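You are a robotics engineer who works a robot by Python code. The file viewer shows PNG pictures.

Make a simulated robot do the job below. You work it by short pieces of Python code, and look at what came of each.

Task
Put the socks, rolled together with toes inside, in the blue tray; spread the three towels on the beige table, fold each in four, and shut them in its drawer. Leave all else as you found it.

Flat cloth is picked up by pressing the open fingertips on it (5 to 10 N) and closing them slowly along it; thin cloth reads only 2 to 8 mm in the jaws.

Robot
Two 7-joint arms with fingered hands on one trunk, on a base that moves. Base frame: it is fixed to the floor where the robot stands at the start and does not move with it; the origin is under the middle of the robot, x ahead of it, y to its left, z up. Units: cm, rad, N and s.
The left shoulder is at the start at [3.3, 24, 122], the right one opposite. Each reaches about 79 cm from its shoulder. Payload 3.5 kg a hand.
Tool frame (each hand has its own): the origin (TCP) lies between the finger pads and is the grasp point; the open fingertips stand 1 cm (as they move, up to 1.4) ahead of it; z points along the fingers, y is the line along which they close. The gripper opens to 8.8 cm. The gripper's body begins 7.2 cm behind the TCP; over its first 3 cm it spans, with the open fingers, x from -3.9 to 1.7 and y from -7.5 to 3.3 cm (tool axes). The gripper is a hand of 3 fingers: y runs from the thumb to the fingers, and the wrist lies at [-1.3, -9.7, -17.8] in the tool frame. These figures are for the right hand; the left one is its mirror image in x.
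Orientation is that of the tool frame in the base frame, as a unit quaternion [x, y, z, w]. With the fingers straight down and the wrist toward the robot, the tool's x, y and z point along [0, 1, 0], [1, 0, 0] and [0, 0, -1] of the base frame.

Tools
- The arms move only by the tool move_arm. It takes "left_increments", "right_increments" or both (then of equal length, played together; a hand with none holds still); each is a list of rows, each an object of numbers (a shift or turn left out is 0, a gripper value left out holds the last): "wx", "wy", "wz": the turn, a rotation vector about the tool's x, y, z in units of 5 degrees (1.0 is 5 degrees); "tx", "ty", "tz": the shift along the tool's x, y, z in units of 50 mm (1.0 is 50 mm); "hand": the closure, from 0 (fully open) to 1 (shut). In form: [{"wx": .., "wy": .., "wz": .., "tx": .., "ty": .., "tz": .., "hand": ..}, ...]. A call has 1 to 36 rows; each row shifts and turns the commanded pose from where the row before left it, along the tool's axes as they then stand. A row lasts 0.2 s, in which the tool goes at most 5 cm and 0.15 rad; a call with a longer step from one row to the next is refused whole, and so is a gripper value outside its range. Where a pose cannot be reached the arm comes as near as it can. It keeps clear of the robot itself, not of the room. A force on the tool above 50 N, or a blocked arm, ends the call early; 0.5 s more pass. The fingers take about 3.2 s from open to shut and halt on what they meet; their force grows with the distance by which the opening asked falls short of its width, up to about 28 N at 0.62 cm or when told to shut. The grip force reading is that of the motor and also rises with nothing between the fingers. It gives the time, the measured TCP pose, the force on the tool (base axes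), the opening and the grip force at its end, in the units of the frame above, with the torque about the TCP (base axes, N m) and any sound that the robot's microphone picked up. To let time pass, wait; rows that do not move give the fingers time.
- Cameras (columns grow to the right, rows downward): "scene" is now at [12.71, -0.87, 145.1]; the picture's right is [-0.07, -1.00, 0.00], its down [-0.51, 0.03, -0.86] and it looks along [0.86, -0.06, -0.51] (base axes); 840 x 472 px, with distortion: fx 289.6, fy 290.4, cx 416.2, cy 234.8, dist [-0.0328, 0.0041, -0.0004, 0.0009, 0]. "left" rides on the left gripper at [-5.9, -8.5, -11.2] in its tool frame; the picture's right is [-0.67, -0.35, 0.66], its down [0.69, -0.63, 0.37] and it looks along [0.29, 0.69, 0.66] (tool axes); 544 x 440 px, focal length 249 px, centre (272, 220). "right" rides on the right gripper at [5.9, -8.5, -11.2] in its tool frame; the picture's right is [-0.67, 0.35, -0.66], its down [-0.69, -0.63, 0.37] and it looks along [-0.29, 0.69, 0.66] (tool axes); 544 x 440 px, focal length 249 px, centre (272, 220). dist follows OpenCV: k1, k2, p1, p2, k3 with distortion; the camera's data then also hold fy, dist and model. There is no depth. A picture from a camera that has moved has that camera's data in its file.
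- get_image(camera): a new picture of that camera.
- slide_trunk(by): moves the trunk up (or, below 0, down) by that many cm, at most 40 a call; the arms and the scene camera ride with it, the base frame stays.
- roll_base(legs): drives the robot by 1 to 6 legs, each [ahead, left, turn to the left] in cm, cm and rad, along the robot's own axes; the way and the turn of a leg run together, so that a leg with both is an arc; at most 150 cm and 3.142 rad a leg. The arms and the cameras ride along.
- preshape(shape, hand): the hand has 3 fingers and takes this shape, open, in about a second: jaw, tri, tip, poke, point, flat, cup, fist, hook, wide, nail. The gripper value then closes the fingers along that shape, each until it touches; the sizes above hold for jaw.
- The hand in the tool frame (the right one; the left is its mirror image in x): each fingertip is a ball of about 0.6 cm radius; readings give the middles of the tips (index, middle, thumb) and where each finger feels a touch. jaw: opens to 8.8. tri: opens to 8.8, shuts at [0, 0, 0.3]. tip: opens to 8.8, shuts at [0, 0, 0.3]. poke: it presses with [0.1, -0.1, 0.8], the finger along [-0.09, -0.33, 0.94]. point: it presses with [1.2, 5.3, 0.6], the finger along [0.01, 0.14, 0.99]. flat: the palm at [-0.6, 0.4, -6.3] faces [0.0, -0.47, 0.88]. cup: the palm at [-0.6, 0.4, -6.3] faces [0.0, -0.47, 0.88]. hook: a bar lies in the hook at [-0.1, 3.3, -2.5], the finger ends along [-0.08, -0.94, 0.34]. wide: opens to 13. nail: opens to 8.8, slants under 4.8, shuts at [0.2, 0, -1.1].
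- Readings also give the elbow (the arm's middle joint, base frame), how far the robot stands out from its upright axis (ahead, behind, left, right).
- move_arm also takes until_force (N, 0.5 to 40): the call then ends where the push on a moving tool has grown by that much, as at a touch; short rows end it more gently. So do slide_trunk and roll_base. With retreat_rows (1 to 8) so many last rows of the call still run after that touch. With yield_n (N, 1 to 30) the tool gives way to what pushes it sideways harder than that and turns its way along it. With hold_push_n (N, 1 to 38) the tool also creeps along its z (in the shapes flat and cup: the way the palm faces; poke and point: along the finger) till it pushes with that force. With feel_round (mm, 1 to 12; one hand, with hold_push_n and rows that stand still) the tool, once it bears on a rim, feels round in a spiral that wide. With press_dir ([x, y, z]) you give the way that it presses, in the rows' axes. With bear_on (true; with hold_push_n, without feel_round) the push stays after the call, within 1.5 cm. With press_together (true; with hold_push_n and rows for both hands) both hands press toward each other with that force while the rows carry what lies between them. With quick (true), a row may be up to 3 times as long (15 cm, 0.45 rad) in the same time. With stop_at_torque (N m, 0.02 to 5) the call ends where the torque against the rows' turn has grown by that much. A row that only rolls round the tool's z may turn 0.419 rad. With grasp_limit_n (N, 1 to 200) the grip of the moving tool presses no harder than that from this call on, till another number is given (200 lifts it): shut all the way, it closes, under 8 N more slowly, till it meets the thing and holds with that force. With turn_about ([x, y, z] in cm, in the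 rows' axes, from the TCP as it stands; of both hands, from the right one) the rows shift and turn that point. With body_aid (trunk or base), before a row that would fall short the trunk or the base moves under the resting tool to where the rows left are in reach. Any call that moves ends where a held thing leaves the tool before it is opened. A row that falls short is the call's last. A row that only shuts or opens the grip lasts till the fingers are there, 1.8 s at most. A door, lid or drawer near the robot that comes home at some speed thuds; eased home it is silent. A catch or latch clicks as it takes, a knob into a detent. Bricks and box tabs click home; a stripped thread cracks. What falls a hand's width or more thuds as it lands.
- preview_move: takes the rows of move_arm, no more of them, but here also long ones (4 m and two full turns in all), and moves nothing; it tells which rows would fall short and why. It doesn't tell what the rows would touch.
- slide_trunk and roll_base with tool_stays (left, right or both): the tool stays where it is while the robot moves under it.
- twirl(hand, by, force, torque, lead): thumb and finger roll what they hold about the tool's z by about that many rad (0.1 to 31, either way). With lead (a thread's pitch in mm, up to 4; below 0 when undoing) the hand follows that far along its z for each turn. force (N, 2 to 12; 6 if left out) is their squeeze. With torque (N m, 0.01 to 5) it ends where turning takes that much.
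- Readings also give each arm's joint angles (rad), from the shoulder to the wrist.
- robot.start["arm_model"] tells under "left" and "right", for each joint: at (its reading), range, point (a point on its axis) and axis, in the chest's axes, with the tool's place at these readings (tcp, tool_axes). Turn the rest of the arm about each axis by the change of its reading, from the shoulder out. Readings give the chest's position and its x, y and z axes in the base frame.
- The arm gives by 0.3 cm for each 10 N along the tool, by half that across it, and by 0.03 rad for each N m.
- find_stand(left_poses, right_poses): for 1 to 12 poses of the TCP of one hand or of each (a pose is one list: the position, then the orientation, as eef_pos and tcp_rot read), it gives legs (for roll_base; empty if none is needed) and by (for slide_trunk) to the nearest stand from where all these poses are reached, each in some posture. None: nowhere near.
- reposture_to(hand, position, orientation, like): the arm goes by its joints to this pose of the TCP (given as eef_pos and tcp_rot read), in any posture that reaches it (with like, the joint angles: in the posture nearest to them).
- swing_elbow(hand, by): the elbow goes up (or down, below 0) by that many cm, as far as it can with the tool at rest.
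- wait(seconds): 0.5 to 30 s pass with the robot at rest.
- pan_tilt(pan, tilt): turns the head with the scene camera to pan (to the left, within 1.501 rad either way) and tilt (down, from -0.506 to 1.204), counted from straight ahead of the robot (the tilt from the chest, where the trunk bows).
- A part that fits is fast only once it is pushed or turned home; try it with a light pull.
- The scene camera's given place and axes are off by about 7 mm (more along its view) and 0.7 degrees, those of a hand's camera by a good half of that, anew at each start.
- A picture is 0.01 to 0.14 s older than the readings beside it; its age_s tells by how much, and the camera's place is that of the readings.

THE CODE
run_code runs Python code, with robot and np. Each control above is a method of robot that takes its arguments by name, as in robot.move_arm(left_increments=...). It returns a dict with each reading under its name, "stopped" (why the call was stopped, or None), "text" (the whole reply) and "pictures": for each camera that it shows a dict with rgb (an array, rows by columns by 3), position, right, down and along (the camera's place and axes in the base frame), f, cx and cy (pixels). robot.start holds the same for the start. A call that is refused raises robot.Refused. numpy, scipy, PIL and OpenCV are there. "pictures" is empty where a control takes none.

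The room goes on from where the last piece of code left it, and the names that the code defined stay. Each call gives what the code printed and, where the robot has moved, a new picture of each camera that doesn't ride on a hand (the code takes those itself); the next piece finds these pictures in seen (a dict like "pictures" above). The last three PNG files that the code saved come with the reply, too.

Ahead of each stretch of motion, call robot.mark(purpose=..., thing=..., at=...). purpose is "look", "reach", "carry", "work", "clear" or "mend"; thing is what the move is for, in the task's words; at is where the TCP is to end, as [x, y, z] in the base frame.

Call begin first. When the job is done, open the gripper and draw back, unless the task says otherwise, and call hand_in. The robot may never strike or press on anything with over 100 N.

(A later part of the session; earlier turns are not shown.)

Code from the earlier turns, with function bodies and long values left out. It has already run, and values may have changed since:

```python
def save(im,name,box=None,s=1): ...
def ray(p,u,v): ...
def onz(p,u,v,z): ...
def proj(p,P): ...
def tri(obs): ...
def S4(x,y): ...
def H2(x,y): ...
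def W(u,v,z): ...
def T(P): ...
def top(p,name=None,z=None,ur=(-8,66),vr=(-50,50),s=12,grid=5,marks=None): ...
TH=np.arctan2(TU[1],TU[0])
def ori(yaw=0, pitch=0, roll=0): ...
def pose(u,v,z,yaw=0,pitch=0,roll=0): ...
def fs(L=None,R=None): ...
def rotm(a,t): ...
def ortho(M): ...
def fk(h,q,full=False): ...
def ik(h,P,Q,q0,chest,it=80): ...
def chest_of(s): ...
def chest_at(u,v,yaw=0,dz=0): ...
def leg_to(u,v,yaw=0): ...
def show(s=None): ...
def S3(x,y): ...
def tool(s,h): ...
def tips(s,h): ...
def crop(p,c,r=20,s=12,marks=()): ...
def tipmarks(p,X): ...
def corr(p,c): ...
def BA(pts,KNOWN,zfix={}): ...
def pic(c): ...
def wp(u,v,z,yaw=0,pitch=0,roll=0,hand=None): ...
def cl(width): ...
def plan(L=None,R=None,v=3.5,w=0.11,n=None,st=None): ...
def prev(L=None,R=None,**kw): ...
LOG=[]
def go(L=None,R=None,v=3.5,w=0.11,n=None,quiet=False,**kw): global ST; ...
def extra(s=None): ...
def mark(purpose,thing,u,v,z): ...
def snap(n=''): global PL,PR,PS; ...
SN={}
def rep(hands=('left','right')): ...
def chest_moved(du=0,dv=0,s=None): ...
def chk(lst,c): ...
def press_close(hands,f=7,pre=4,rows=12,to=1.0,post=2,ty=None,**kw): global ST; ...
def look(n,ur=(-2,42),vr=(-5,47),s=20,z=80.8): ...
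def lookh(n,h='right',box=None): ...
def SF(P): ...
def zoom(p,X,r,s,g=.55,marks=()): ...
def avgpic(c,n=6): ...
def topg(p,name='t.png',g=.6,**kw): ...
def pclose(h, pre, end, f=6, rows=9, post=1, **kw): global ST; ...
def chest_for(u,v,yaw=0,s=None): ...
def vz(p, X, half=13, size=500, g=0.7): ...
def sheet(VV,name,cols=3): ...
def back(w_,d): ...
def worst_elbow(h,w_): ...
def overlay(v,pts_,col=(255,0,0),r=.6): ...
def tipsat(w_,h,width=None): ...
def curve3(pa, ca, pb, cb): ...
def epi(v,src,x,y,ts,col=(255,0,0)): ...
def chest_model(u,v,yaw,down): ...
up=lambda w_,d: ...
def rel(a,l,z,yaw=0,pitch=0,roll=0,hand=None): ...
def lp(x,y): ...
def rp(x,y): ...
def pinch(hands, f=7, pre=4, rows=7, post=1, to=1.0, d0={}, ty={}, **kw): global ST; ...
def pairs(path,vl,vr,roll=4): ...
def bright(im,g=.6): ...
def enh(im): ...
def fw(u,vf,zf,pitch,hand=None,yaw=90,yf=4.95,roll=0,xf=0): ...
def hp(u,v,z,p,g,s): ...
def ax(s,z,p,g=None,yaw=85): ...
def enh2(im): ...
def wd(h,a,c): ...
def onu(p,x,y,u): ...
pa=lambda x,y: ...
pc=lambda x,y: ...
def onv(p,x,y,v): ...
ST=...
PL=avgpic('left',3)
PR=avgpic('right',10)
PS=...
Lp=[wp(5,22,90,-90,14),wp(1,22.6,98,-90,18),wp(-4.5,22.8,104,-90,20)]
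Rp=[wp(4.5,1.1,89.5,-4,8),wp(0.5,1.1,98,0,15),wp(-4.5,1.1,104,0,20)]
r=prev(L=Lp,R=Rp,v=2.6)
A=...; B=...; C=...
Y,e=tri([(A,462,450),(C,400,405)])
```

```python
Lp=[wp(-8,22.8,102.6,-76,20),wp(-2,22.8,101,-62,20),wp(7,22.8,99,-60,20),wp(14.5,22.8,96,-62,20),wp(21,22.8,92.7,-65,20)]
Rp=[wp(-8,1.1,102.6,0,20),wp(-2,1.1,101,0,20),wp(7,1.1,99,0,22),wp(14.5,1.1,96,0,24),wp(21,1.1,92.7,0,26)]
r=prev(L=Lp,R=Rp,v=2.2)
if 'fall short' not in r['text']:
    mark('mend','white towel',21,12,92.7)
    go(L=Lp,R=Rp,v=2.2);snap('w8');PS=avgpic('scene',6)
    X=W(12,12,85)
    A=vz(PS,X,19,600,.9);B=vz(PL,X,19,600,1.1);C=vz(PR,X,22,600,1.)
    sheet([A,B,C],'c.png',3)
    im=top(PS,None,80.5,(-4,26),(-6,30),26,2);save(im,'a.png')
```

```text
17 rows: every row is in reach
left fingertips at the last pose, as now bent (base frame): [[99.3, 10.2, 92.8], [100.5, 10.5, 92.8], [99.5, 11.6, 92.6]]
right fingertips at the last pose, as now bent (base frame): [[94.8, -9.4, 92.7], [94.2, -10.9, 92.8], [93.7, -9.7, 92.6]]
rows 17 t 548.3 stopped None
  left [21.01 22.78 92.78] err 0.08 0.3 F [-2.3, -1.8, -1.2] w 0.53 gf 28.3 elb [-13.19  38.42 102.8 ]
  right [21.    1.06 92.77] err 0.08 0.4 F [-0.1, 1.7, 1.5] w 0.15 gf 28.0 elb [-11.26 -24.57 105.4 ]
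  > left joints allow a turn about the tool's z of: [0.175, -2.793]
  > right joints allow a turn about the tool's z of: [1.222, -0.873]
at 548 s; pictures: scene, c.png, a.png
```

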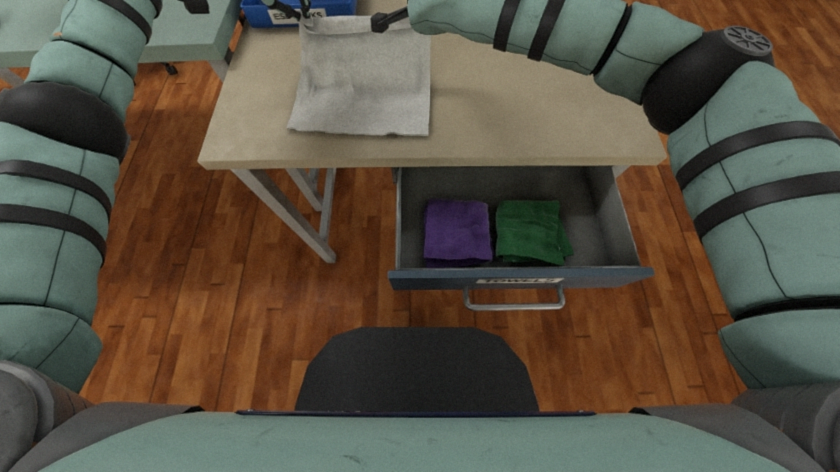

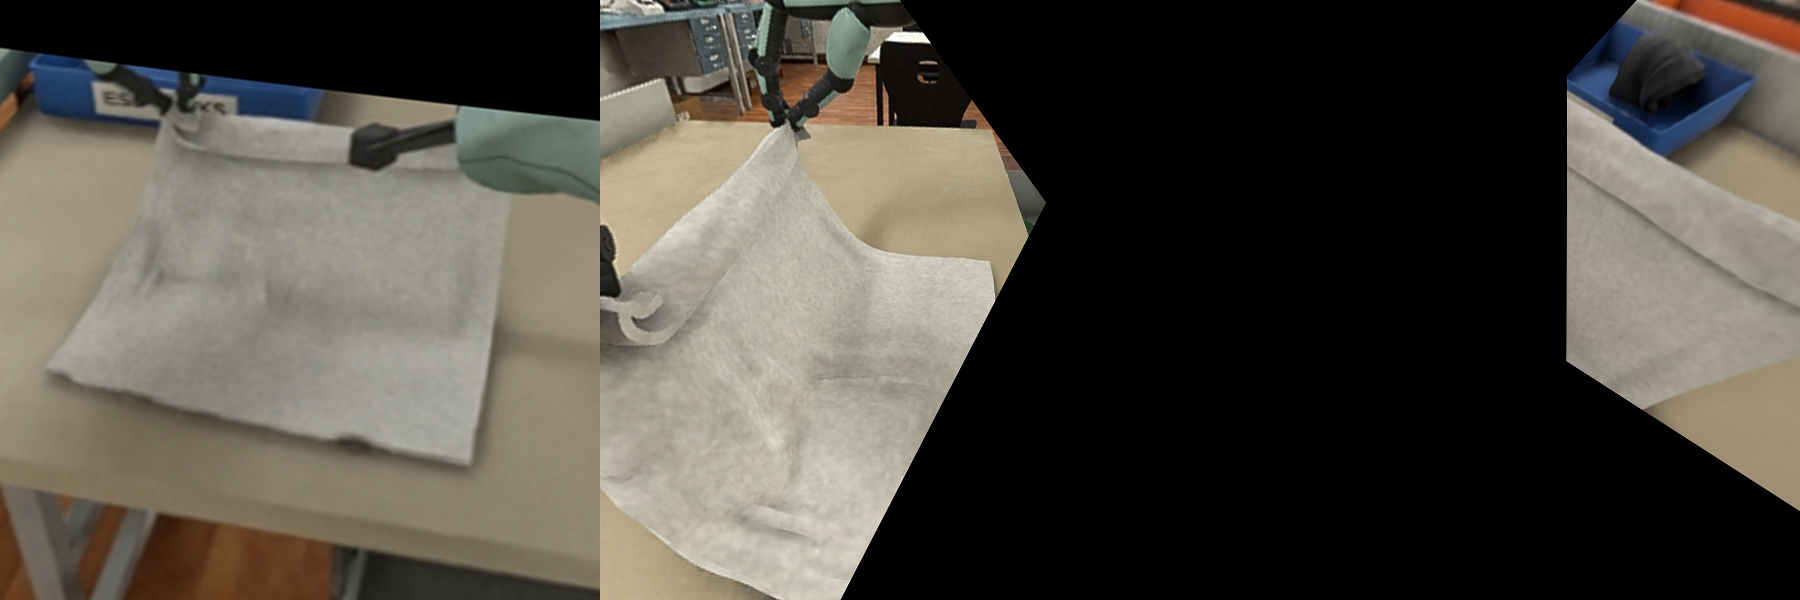

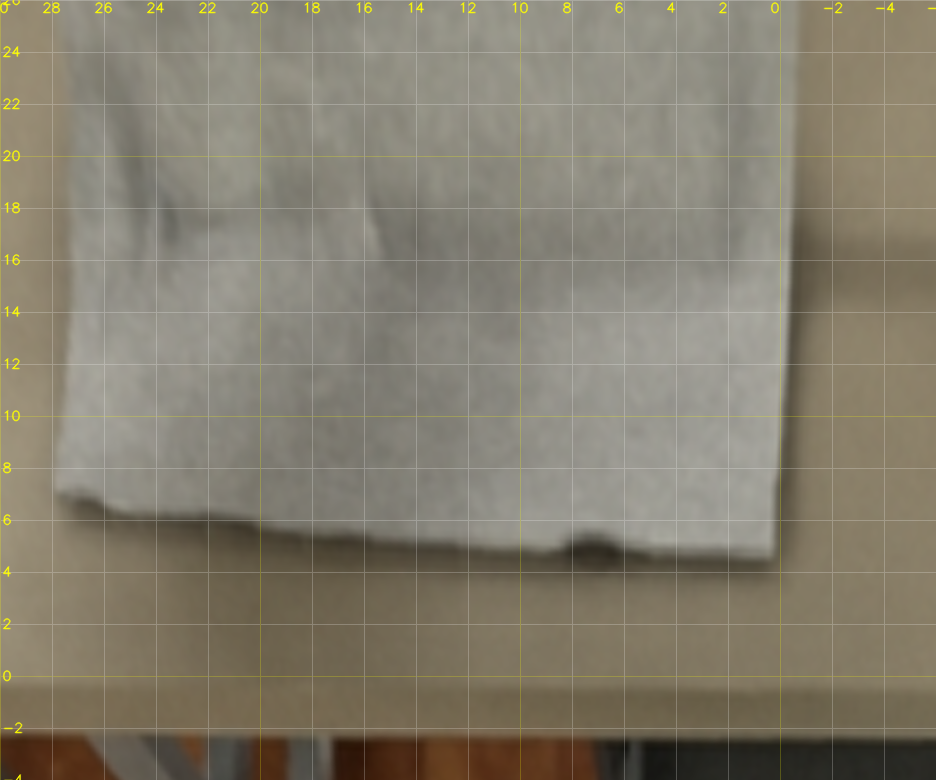

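```python
Lp=[wp(17.5,23.2,92,-72,18),wp(12.8,23.5,89.8,-82,16),wp(9.6,23.5,86.2,-90,16)]
Rp=[wp(16.5,1.6,92,0,16),wp(11.3,2.0,89.8,-2,4),wp(7.9,2.2,86,-4,-6)]
r=prev(L=Lp,R=Rp,v=1.8)
if 'fall short' not in r['text']:
    mark('work','white towel',7,12,83)
    go(L=Lp,R=Rp,v=1.8);snap('w9');PS=avgpic('scene',6)
    X=W(9,13,83)
    A=vz(PS,X,17,600,.9);B=vz(PL,X,15,600,1.1);C=vz(PR,W(8,5,83),12,600,1.)
    sheet([A,B,C],'c.png',3)
    im=top(PS,None,80.5,(-4,26),(-6,30),26,2);save(im,'a.png')
```

```text
9 rows: every row is in reach
left fingertips at the last pose, as now bent (base frame): [[88.1, 14.3, 86.1], [89.3, 13.8, 86.1], [89.0, 15.3, 86.0]]
right fingertips at the last pose, as now bent (base frame): [[82.3, -4.9, 85.6], [81.9, -6.2, 85.6], [81.4, -5.2, 85.9]]
rows 9 t 551.2 stopped None
  left [ 9.57 23.52 86.09] err 0.11 0.3 F [-0.9, -0.3, 1.1] w 0.49 gf 27.6 elb [-17.66  43.84  98.2 ]
  right [ 7.91  2.2  85.95] err 0.05 0.4 F [-1.1, 0.6, -0.3] w 0.15 gf 28.1 elb [-11.39 -25.23 104.5 ]
  > left joints allow a turn about the tool's z of: [0.873, -2.967]
  > right joints allow a turn about the tool's z of: [1.396, -2.094]
at 551 s; pictures: scene, c.png, a.png
```

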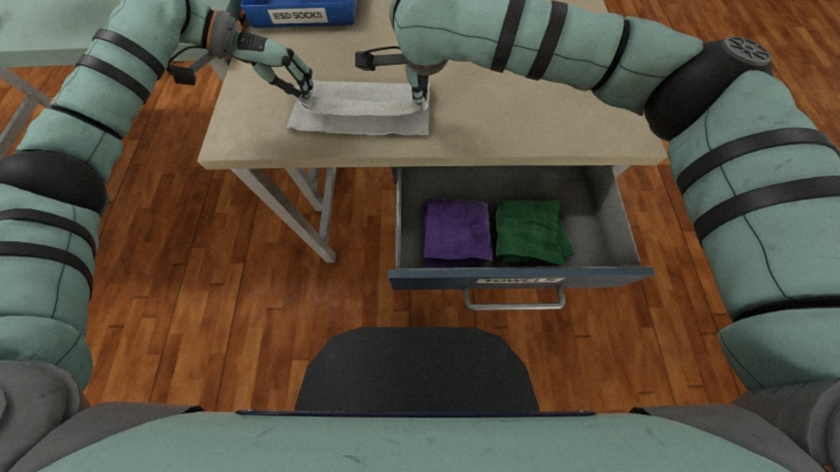

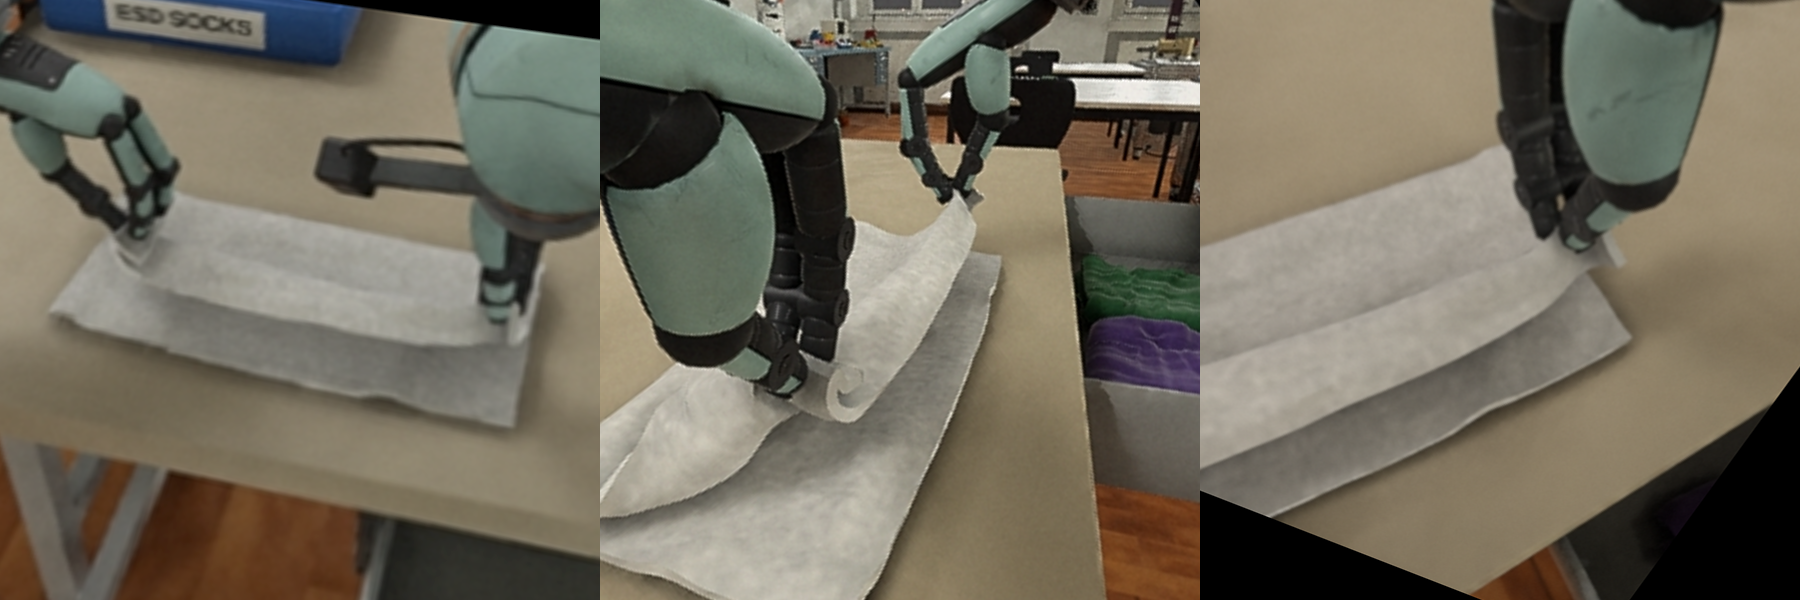

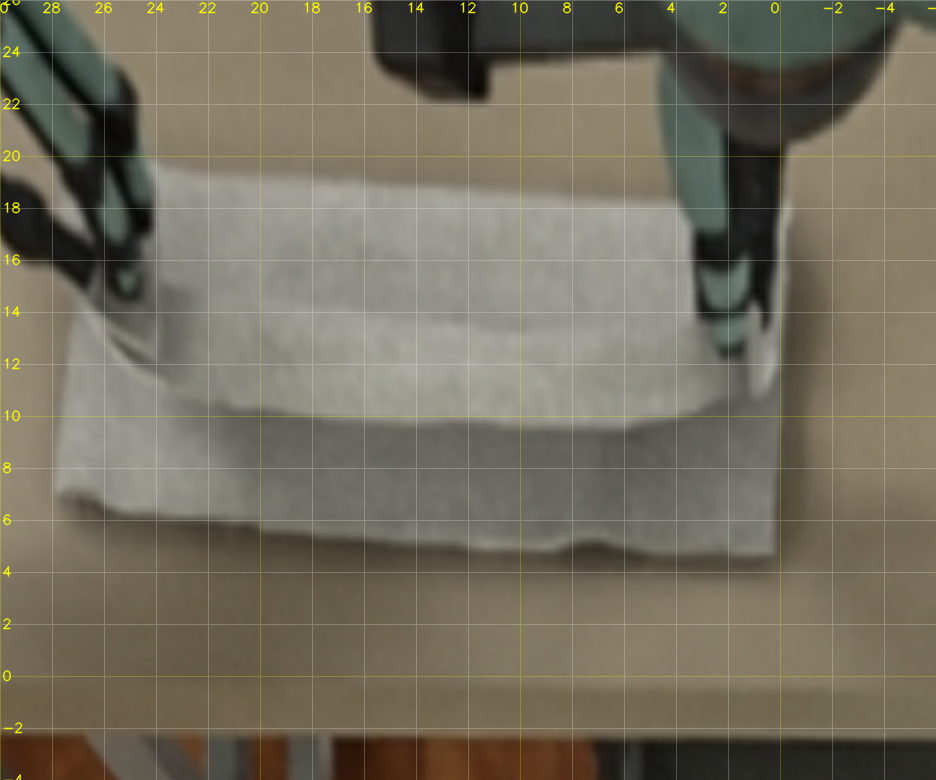

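```python
Lp=[wp(8.3,23.6,84.6,-92,14),wp(8.1,23.8,83.0,-93,10)]
Rp=[wp(6.6,2.2,84.4,-4,-6),wp(6.5,2.2,82.5,-4,-4)]
go(L=Lp,R=Rp,v=1.0);snap('w10')
Lp=[wp(8.1,24.8,82.7,-93,6,hand=cl(2.4)),wp(8.3,29.3,82.6,-93,4,hand=cl(3.0)),wp(9.5,30,88,-93,6,hand=cl(3.4))]
Rp=[wp(6.3,2.2,82.5,-4,-4,hand=cl(2.4)),wp(6.0,2.1,84.5,-4,-2,hand=cl(3.4)),wp(6.5,0,90,12,4)]
r=prev(L=Lp,R=Rp,v=[1,1.2,2.2])
if 'fall short' not in r['text']:
    mark('clear','white towel',8,14,89)
    go(L=Lp,R=Rp,v=[1,1.2,2.2]);snap('w11');PS=avgpic('scene',6)
    X=W(10,13,81)
    A=vz(PS,X,17,600,.9);B=vz(PL,W(10,21,81),12,600,1.2);C=vz(PR,W(10,5,81),12,600,1.)
    sheet([A,B,C],'c.png',3)
    im=top(PS,None,81,(-2,24),(-6,32),26,2);save(im,'a.png')
```

```text
rows 4 t 553.1 stopped None
  left [ 8.13 23.75 83.04] err 0.07 0.2 F [-1.2, -1.4, -0.1] w 0.46 gf 27.8 elb [-17.98  43.85  97.5 ]
  right [ 6.61  2.17 82.44] err 0.13 0.4 F [-2.9, 1.3, 0.9] w 0.15 gf 28.5 elb [-11.77 -25.74 102.4 ]
  > left joints allow a turn about the tool's z of: [0.873, -2.793]
  > right joints allow a turn about the tool's z of: [1.396, -2.269]
12 rows: every row is in reach
left fingertips at the last pose, as now bent (base frame): [[89.6, 20.6, 87.8], [90.9, 20.2, 87.8], [90.5, 21.7, 87.9]]
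right fingertips at the last pose, as now bent (base frame): [[80.2, -6.4, 89.8], [80.1, -7.8, 89.9], [79.4, -7.0, 90.0]]
rows 12 t 556.0 stopped None
  left [ 9.49 30.11 88.  ] err 0.11 0.1 F [-1.8, 1.8, -2.0] w 3.42 gf 0.1 elb [-17.44  44.93 101.5 ]
  right [ 6.45  0.01 89.97] err 0.06 0.6 F [-2.7, 0.6, -2.0] w 3.15 gf 0.1 elb [-12.83 -31.   105.3 ]
  > left joints allow a turn about the tool's z of: [0.524, -2.967]
  > right joints allow a turn about the tool's z of: [1.571, -2.793]
at 556 s; pictures: scene, c.png, a.png
```

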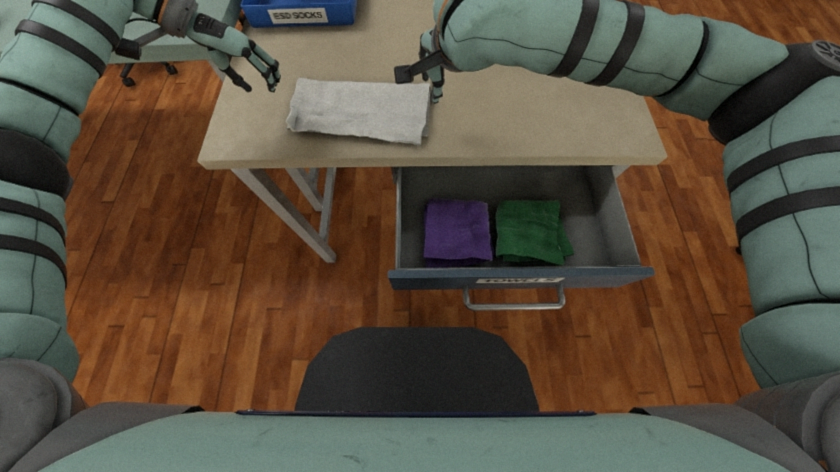

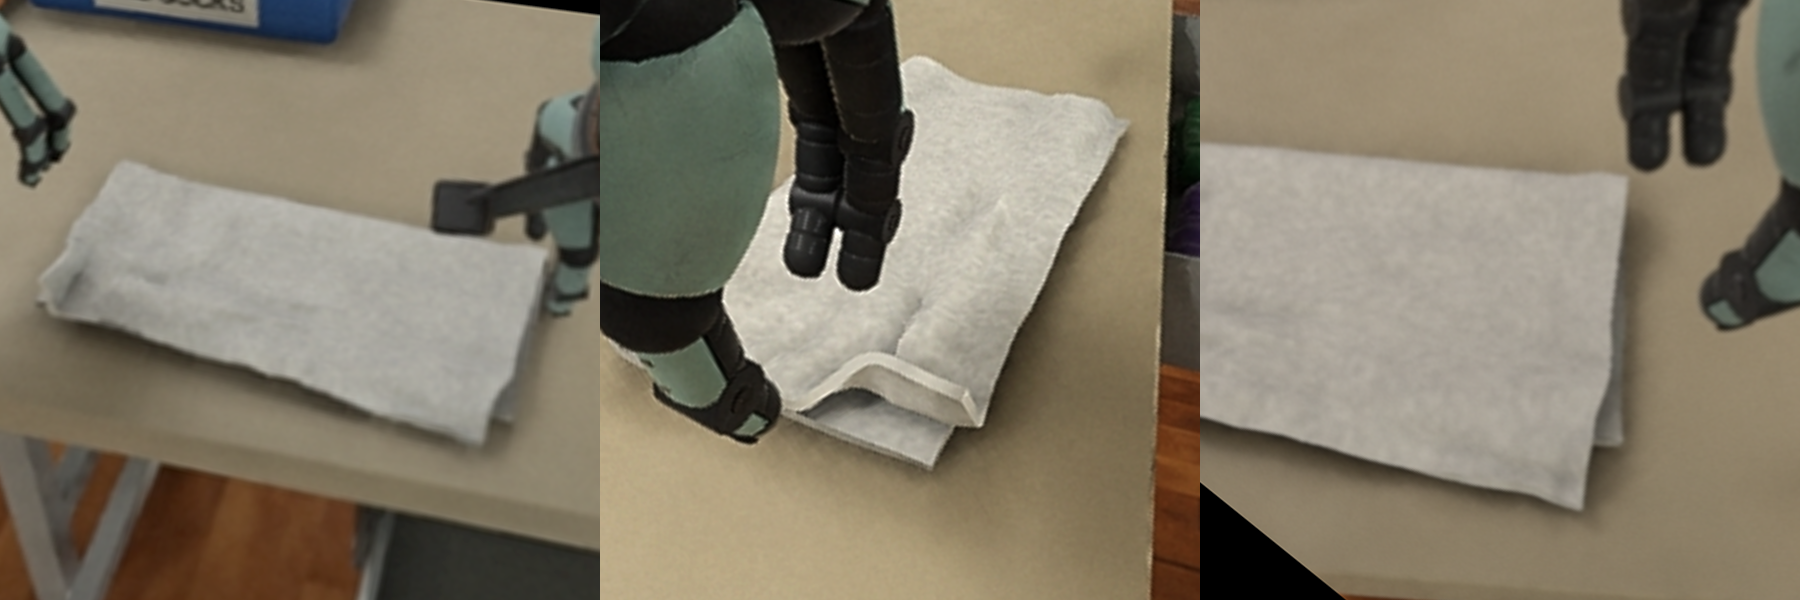

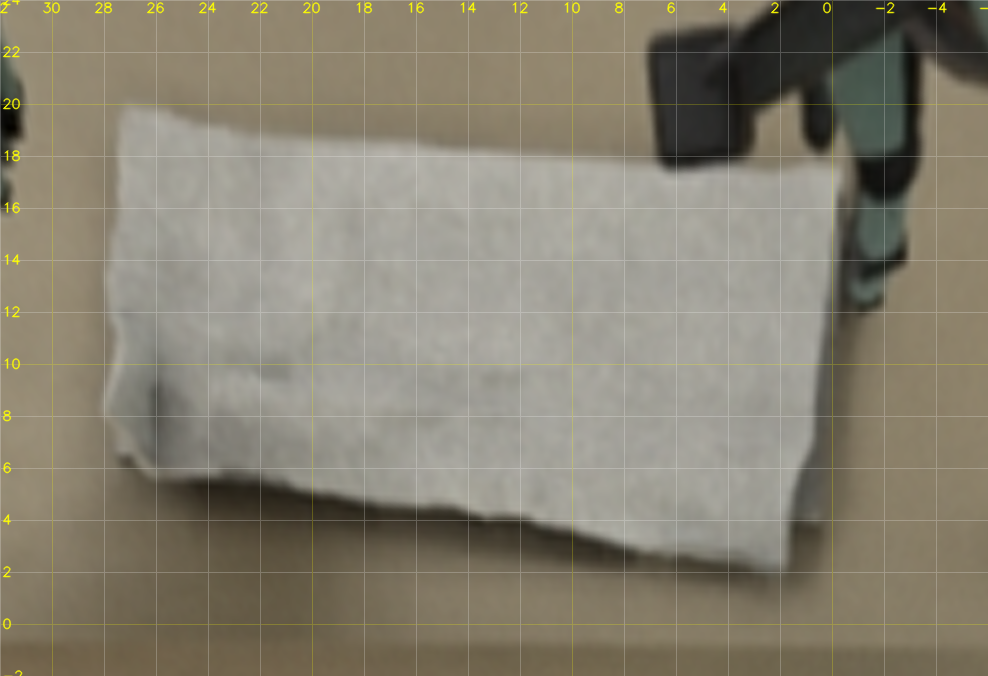

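```python
for s in LOG:
    if 284<s['time_s']<310 or 343<s['time_s']<416:
        h='right';p,Q=tool(s,h);y=Q[:,1]
        print(s['time_s'],T(p).round(1).tolist(),round(np.degrees(np.arctan2(y[1],y[0])-TH)),round(np.degrees(np.arcsin(y[2]))),s[h+'_width'],[T(t).round(1).tolist() for t in tips(s,h)[[0,2]]])
VV=[]
for k in ['g_f2b','g_f2c','g_f2d','g_f2e','g_f2f','g_f2g']:
    ps,pl,pr,st=SN[k];print(k,st['time_s']);VV.append(vz(ps,st['right_eef_pos']*np.array([1,1,0])+np.array([0,0,83.]),13,500,.7))
sheet(VV,'c.png',3)
```

```text
286.8 [10.2, 12.5, 82.3] 90 3 3.91 [[9.7, 15.0, 82.1], [10.2, 9.9, 82.0]]
292.6 [10.2, 12.7, 81.4] 90 3 0.8 [[9.8, 13.8, 81.2], [10.1, 12.1, 81.3]]
294.2 [10.2, 9.2, 87.1] 90 9 0.57 [[9.6, 10.3, 86.9], [10.1, 8.7, 87.0]]
297.6 [10.3, -4.6, 84.5] 90 30 0.34 [[9.9, -3.4, 84.7], [10.3, -4.9, 84.2]]
300.5 [10.7, -7.5, 91.5] 80 12 3.69 [[10.7, -4.9, 91.8], [10.3, -10.0, 90.7]]
305.2 [12.3, -15.9, 88.3] 90 0 7.64 [[11.8, -12.1, 87.8], [12.3, -19.5, 87.8]]
309.1 [6.4, -14.0, 88.2] 78 0 7.37 [[6.8, -9.6, 87.9], [5.5, -18.3, 88.0]]
346.4 [10.4, 41.2, 82.3] 86 3 3.5 [[10.0, 43.6, 82.1], [10.1, 38.8, 81.9]]
350.5 [10.4, 41.3, 81.3] 86 3 0.91 [[10.0, 42.3, 81.1], [10.3, 40.7, 81.3]]
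353.7 [8.7, 23.3, 83.7] 85 30 0.53 [[8.3, 24.4, 84.0], [8.7, 22.9, 83.4]]
356.3 [8.5, 21.1, 88.5] 85 10 5.74 [[8.2, 24.5, 88.6], [8.2, 17.8, 87.6]]
359.9 [8.9, -33.5, 88.5] 85 10 5.78 [[8.8, -30.1, 88.8], [8.6, -36.8, 87.6]]
363.7 [28.2, -36.8, 81.8] 0 3 2.55 [[30.2, -36.3, 81.5], [26.1, -36.8, 81.4]]
368.8 [28.2, -36.8, 81.1] 0 3 0.42 [[29.0, -36.2, 80.8], [27.9, -36.7, 81.0]]
370.5 [30.2, -39.2, 83.0] 0 3 0.19 [[30.9, -38.5, 82.7], [29.8, -39.2, 82.9]]
373.7 [9.9, -39.1, 83.3] 0 28 0.19 [[10.7, -38.5, 83.4], [9.7, -39.1, 83.0]]
376.7 [7.7, -39.2, 89.0] 0 10 3.31 [[10.1, -38.7, 89.1], [5.5, -39.2, 88.2]]
380.1 [3.4, -37.6, 87.9] 0 -3 3.46 [[5.7, -37.1, 87.5], [1.1, -37.5, 87.9]]
384.7 [12.3, -17.0, 82.3] 90 2 3.5 [[11.8, -14.7, 82.0], [12.3, -19.4, 82.0]]
388.7 [12.3, -17.1, 81.4] 90 2 0.65 [[11.7, -16.4, 81.1], [12.4, -17.7, 81.3]]
390.0 [12.4, -20.1, 87.0] 90 10 0.53 [[11.9, -19.1, 86.8], [12.5, -20.7, 86.8]]
392.5 [12.6, -34.3, 83.9] 90 30 0.49 [[12.1, -33.3, 84.0], [12.7, -34.8, 83.5]]
395.5 [12.8, -36.8, 88.5] 88 10 5.59 [[12.4, -33.5, 88.8], [12.6, -40.1, 87.6]]
399.8 [10.0, -45.2, 88.1] 82 0 6.35 [[10.0, -41.5, 87.8], [9.5, -48.8, 87.9]]
402.2 [-11.8, -18.3, 88.1] 81 0 6.35 [[-11.7, -14.6, 87.7], [-12.3, -21.9, 87.8]]
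406.1 [-10.9, -23.9, 87.2] 0 62 3.95 [[-9.6, -23.3, 89.4], [-11.9, -23.7, 84.6]]
408.4 [-10.8, -23.8, 75.2] 0 62 3.95 [[-9.5, -23.3, 77.5], [-11.8, -23.7, 72.7]]
410.0 [-2.3, -19.5, 69.6] -1 62 3.42 [[-1.1, -18.9, 71.6], [-3.2, -19.4, 67.5]]
411.9 [-2.1, -19.4, 69.6] -1 62 0.0 [[-1.8, -18.7, 70.0], [-2.3, -19.4, 69.1]]
415.9 [-25.3, -19.4, 69.4] -1 62 0.0 [[-25.0, -18.7, 69.8], [-25.5, -19.4, 69.0]]
g_f2b 384.7
g_f2c 388.7
g_f2d 390.0
g_f2e 392.5
g_f2f 395.5
g_f2g 399.8
at 556 s; pictures: c.png
```

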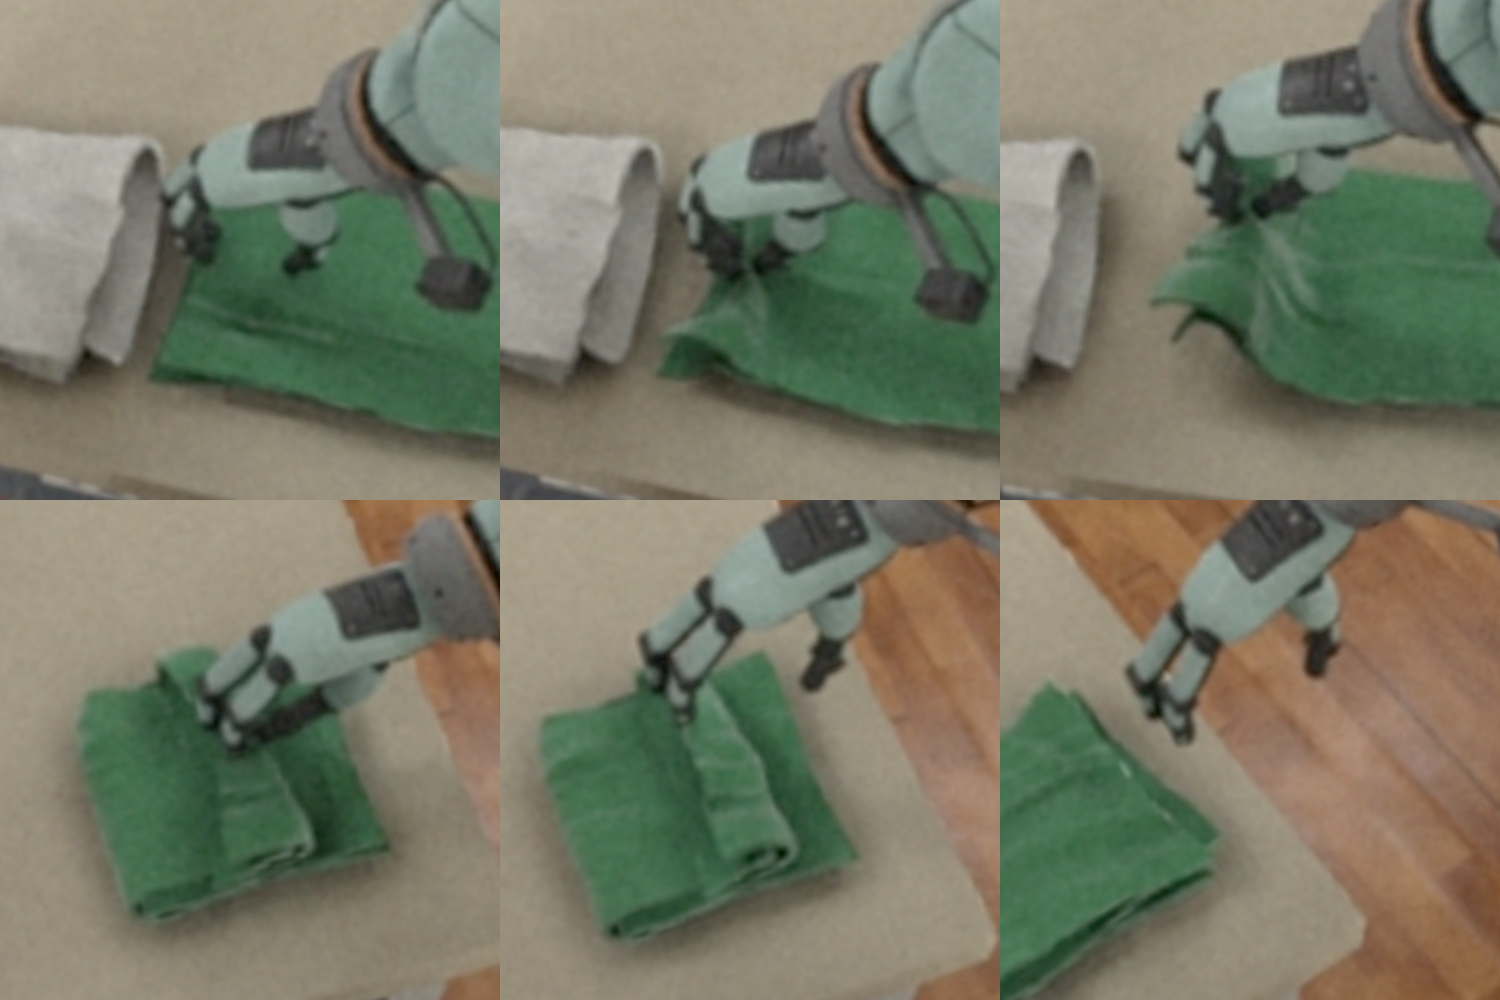

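```python
Lp=[wp(10,21,88,-94,5),wp(10.3,8,86.5,-94.5,3),wp(10.4,3.4,83.0,-94.5,2.5)]
Rp=[wp(3,-12,91.5,30,10),wp(-3,-22,92,45,16),wp(-6,-26,92,50,20)]
r=prev(L=Lp,R=Rp,v=3.2)
if 'fall short' not in r['text']:
    mark('reach','white towel',10.4,3.4,81.4)
    go(L=Lp,R=Rp,v=3.2);snap('w12');PS=avgpic('scene',4)
    mk=[T(t)[:2] for t in tips(ST,'left')]
    im=top(PL,None,81,(0,20),(-6,14),32,2,marks=mk);im2=top(PS,None,81,(0,20),(-6,14),32,2,marks=mk);im3=top(PR,None,81,(0,20),(-6,14),32,2,marks=mk);save(np.hstack([im,im2,im3]),'a.png')
```

```text
10 rows: every row is in reach
left fingertips at the last pose, as now bent (base frame): [[83.1, -6.7, 82.8], [84.5, -7.2, 82.8], [85.1, -2.6, 82.7]]
right fingertips at the last pose, as now bent (base frame): [[62.3, -27.0, 92.6], [63.1, -28.3, 92.6], [59.0, -29.9, 91.0]]
rows 10 t 559.1 stopped None
  left [10.41  3.36 83.05] err 0.07 0.3 F [-0.5, -2.2, -1.3] w 3.42 gf 0.1 elb [-11.88  29.76  99.1 ]
  right [ -6.12 -25.99  92.07] err 0.14 0.4 F [-1.7, 0.6, 1.1] w 3.15 gf 0.1 elb [-39.24 -49.03 117.5 ]
  > left joints allow a turn about the tool's z of: [0.349, -2.793]
  > right joints allow a turn about the tool's z of: [0.175, 0.0]
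at 559 s; pictures: scene, a.png
```

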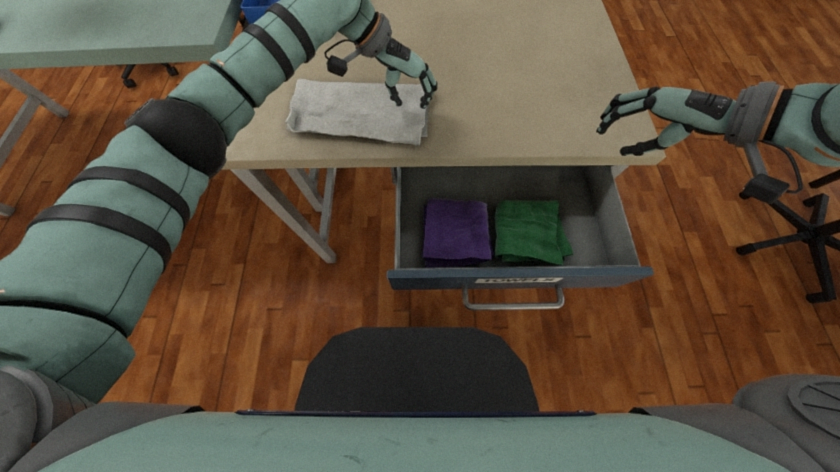

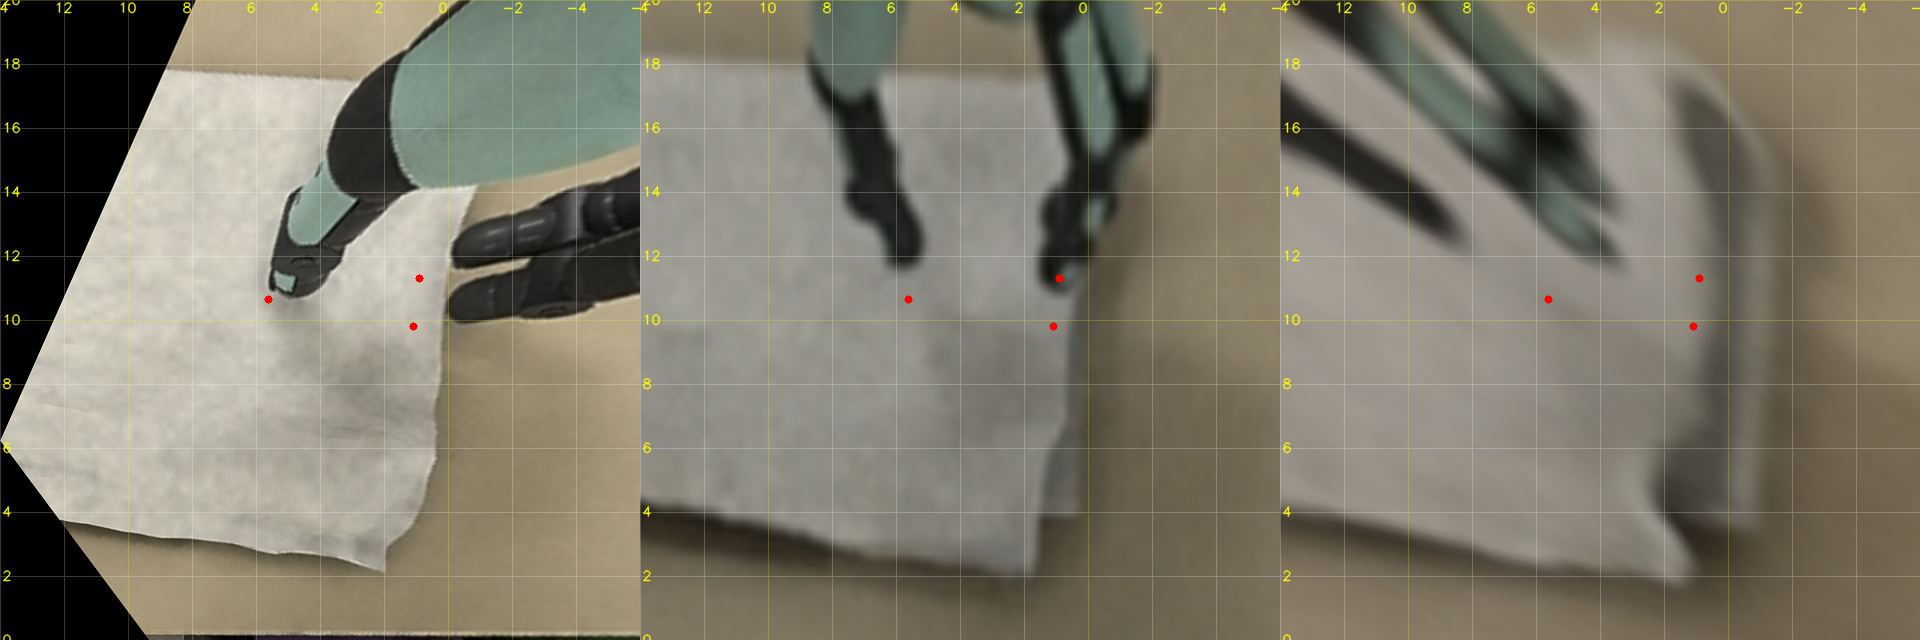

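```python
go(L=[wp(10.4,3.35,81.9,-94.5,2.5)],n=[2])
pinch(['left'],f=7,pre=3,rows=7,post=1,grasp_limit_n=20)
mark('work','white towel',11.9,22,84)
go(L=[wp(10.55,4.6,84.3,-94.5,5),wp(10.7,7,87.2,-94.5,9)],v=2.);snap('w13')
X=W(10,7,84)
A=vz(PS,X,11,600,.9);B=vz(PL,X,11,600,1.3);C=vz(PR,X,11,600,1.)
sheet([A,B,C],'c.png',3)
```

```text
rows 2 t 559.9 stopped None
  left [10.35  3.38 81.87] err 0.06 0.4 F [-1.8, -1.7, 0.1] w 3.46 gf 0.0 elb [-12.    29.42  98.6 ]
  > left joints allow a turn about the tool's z of: [0.349, -2.793]
t 563.4 stopped None
  left [10.35  3.3  81.35] F [-3.0, -0.4, 7.9] w 0.87 gf 19.5 tips [[-0.08, 0.86, 0.2], [0.86, 0.92, 0.21], [0.19, -0.68, 0.08]]
  > left joints allow a turn about the tool's z of: [0.349, -2.793]
rows 4 t 565.1 stopped None
  left [10.73  7.03 86.88] err 0.32 0.5 F [-1.9, 1.3, -2.1] w 0.84 gf 19.6 elb [-12.29  33.17  99.6 ]
  > left joints allow a turn about the tool's z of: [0.524, -2.793]
at 565 s; pictures: scene, c.png
```

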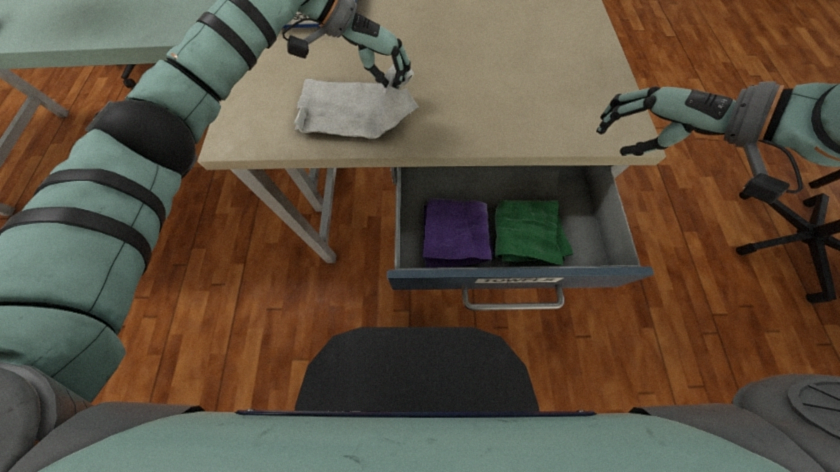

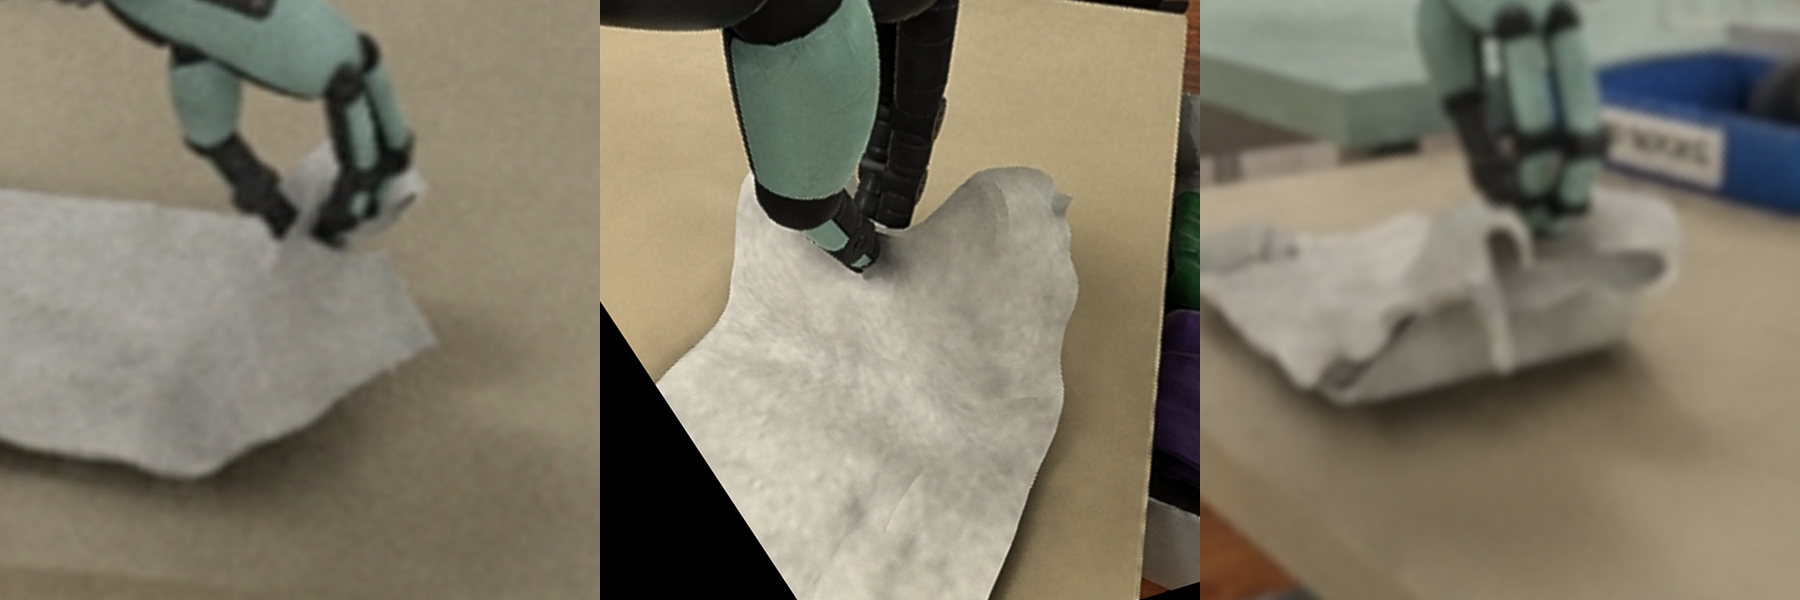

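```python
PS=avgpic('scene',6)
im=top(PS,None,80.8,(-2,24),(-2,32),28,2);save(im,'a.png')
```

```text
at 565 s; pictures: a.png
```

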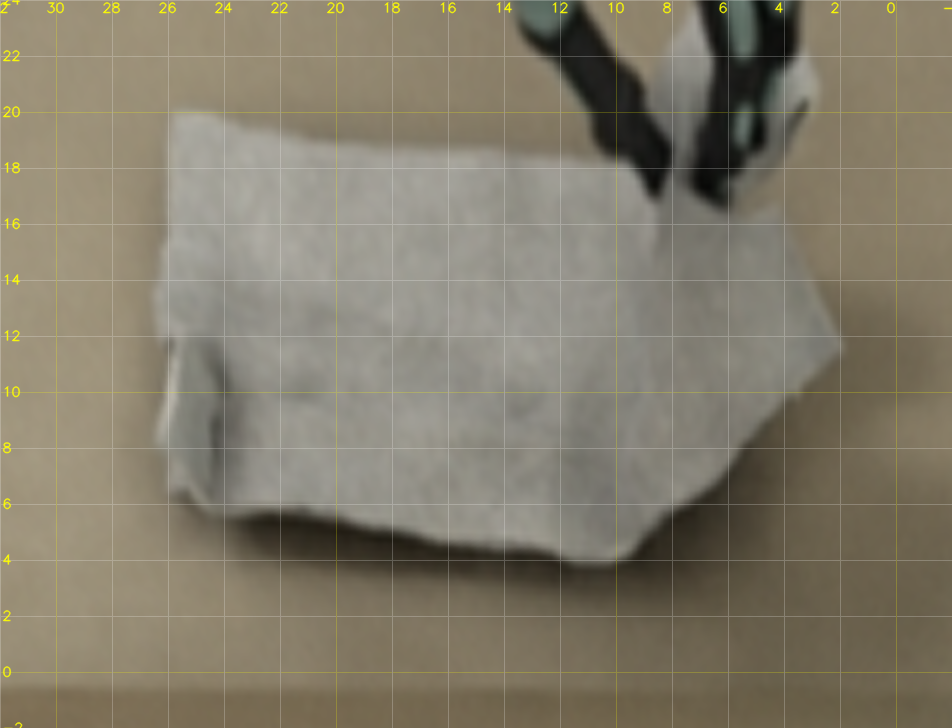

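```python
Lp=[wp(11.1,12,89.6,-94.5,16),wp(11.5,17,88,-94.5,24),wp(11.8,20.6,84.2,-94.5,28)]
r=prev(L=Lp,v=1.8)
if 'fall short' not in r['text']:
    go(L=Lp,v=1.8);snap('w14');PS=avgpic('scene',6)
    X=W(11,19,82.5)
    A=vz(PS,X,10,600,.9);B=vz(PL,X,10,600,1.3);C=vz(PR,X,10,600,1.)
    sheet([A,B,C],'c.png',3)
    im=top(PS,None,82,(-2,24),(6,32),28,2);save(im,'a.png')
```

```text
9 rows: every row is in reach
left fingertips at the last pose, as now bent (base frame): [[89.7, 10.8, 84.2], [90.6, 10.4, 84.3], [90.5, 12.0, 83.7]]
rows 9 t 567.3 stopped None
  left [11.72 20.61 84.04] err 0.18 0.5 F [-1.3, -0.7, -2.0] w 0.65 gf 20.2 elb [-14.79  37.05  96.2 ]
  > left joints allow a turn about the tool's z of: [0.175, -3.665]
at 567 s; pictures: scene, c.png, a.png
```

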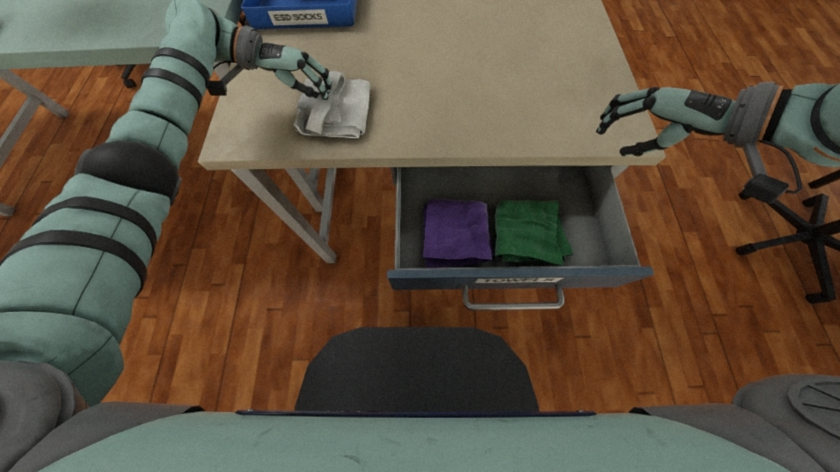

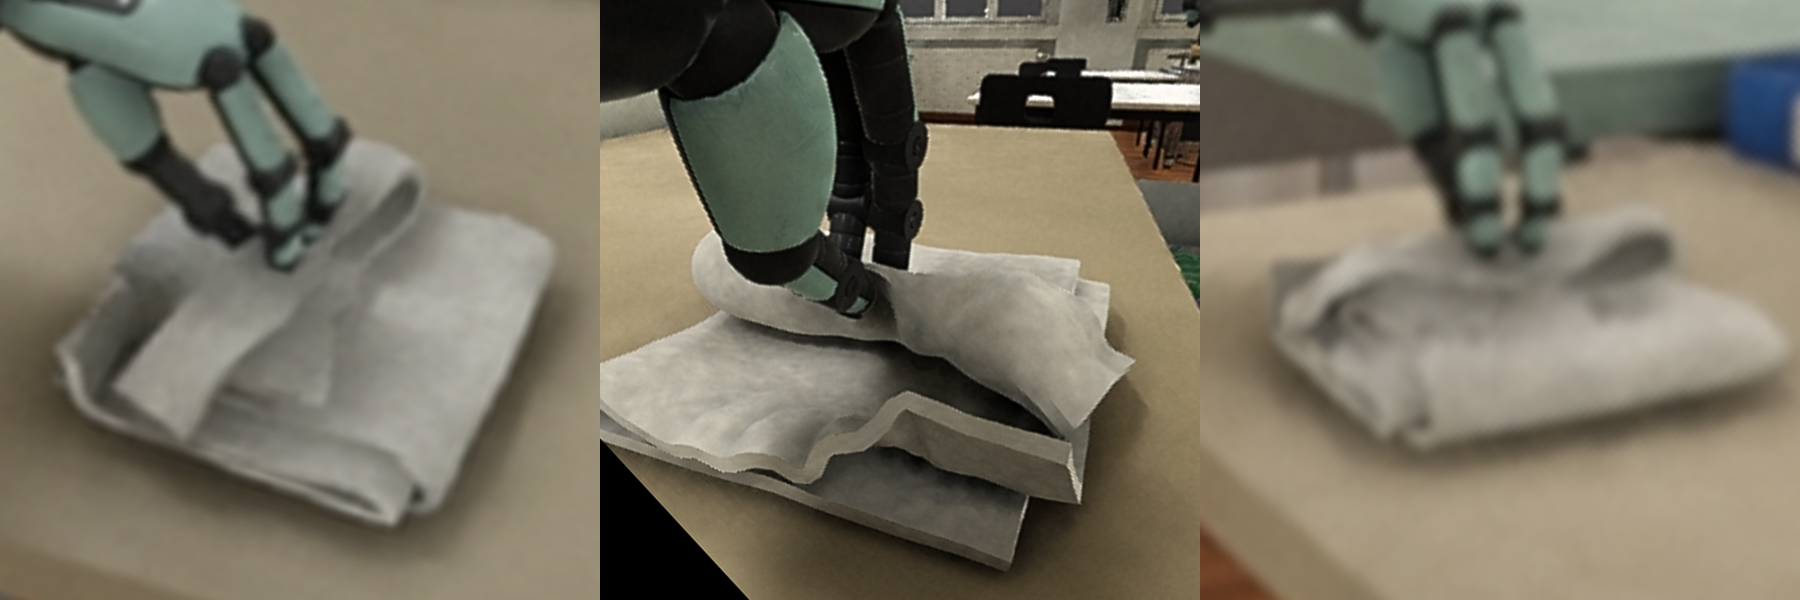

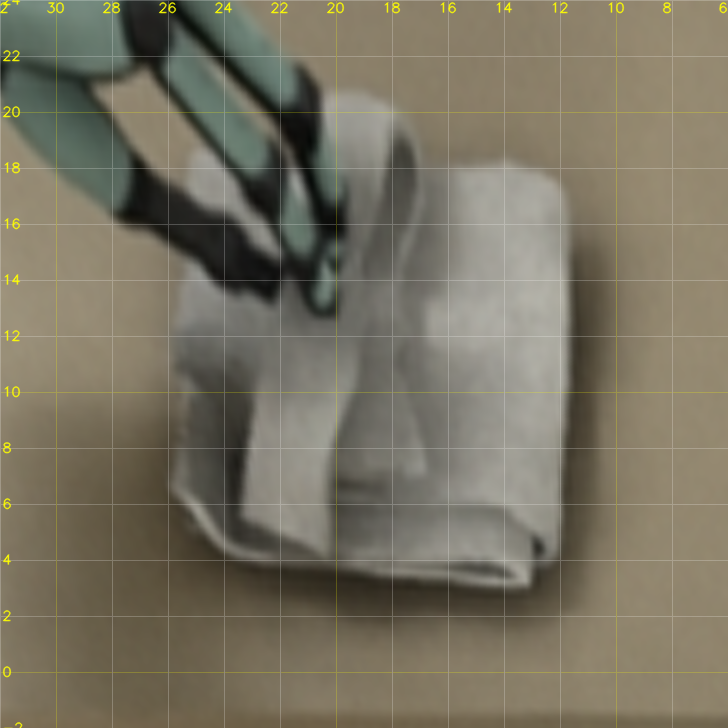

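```python
Lp=[wp(11.7,21.0,84.6,-94.5,24,hand=cl(2.2)),wp(11.5,20,87.2,-94.5,5,hand=cl(6.0)),wp(11.2,18.7,87,-94.5,-10,hand=cl(7.6))]
r=prev(L=Lp,v=1.5)
if 'fall short' not in r['text']:
    go(L=Lp,v=1.5);snap('w15');PS=avgpic('scene',6);print([T(t) for t in tips(ST,'left')])
    X=W(11,19,82.5)
    A=vz(PS,X,10,600,.9);B=vz(PL,X,10,600,1.3);C=vz(PR,X,10,600,1.)
    sheet([A,B,C],'c.png',3)
```

```text
14 rows: every row is in reach
left fingertips at the last pose, as now bent (base frame): [[88.2, 9.4, 86.6], [89.7, 8.8, 86.6], [89.3, 10.5, 87.1]]
rows 14 t 570.5 stopped None
  left [11.19 18.67 87.06] err 0.07 0.2 F [0.2, -1.6, -0.4] w 7.64 gf 0.1 elb [-13.09  36.89 100.9 ]
  > left joints allow a turn about the tool's z of: [0.524, -2.618]
[array([10.4 , 14.44, 86.  ]), array([11.85, 14.38, 85.96]), array([11.56, 23.17, 87.58])]
at 571 s; pictures: scene, c.png
```

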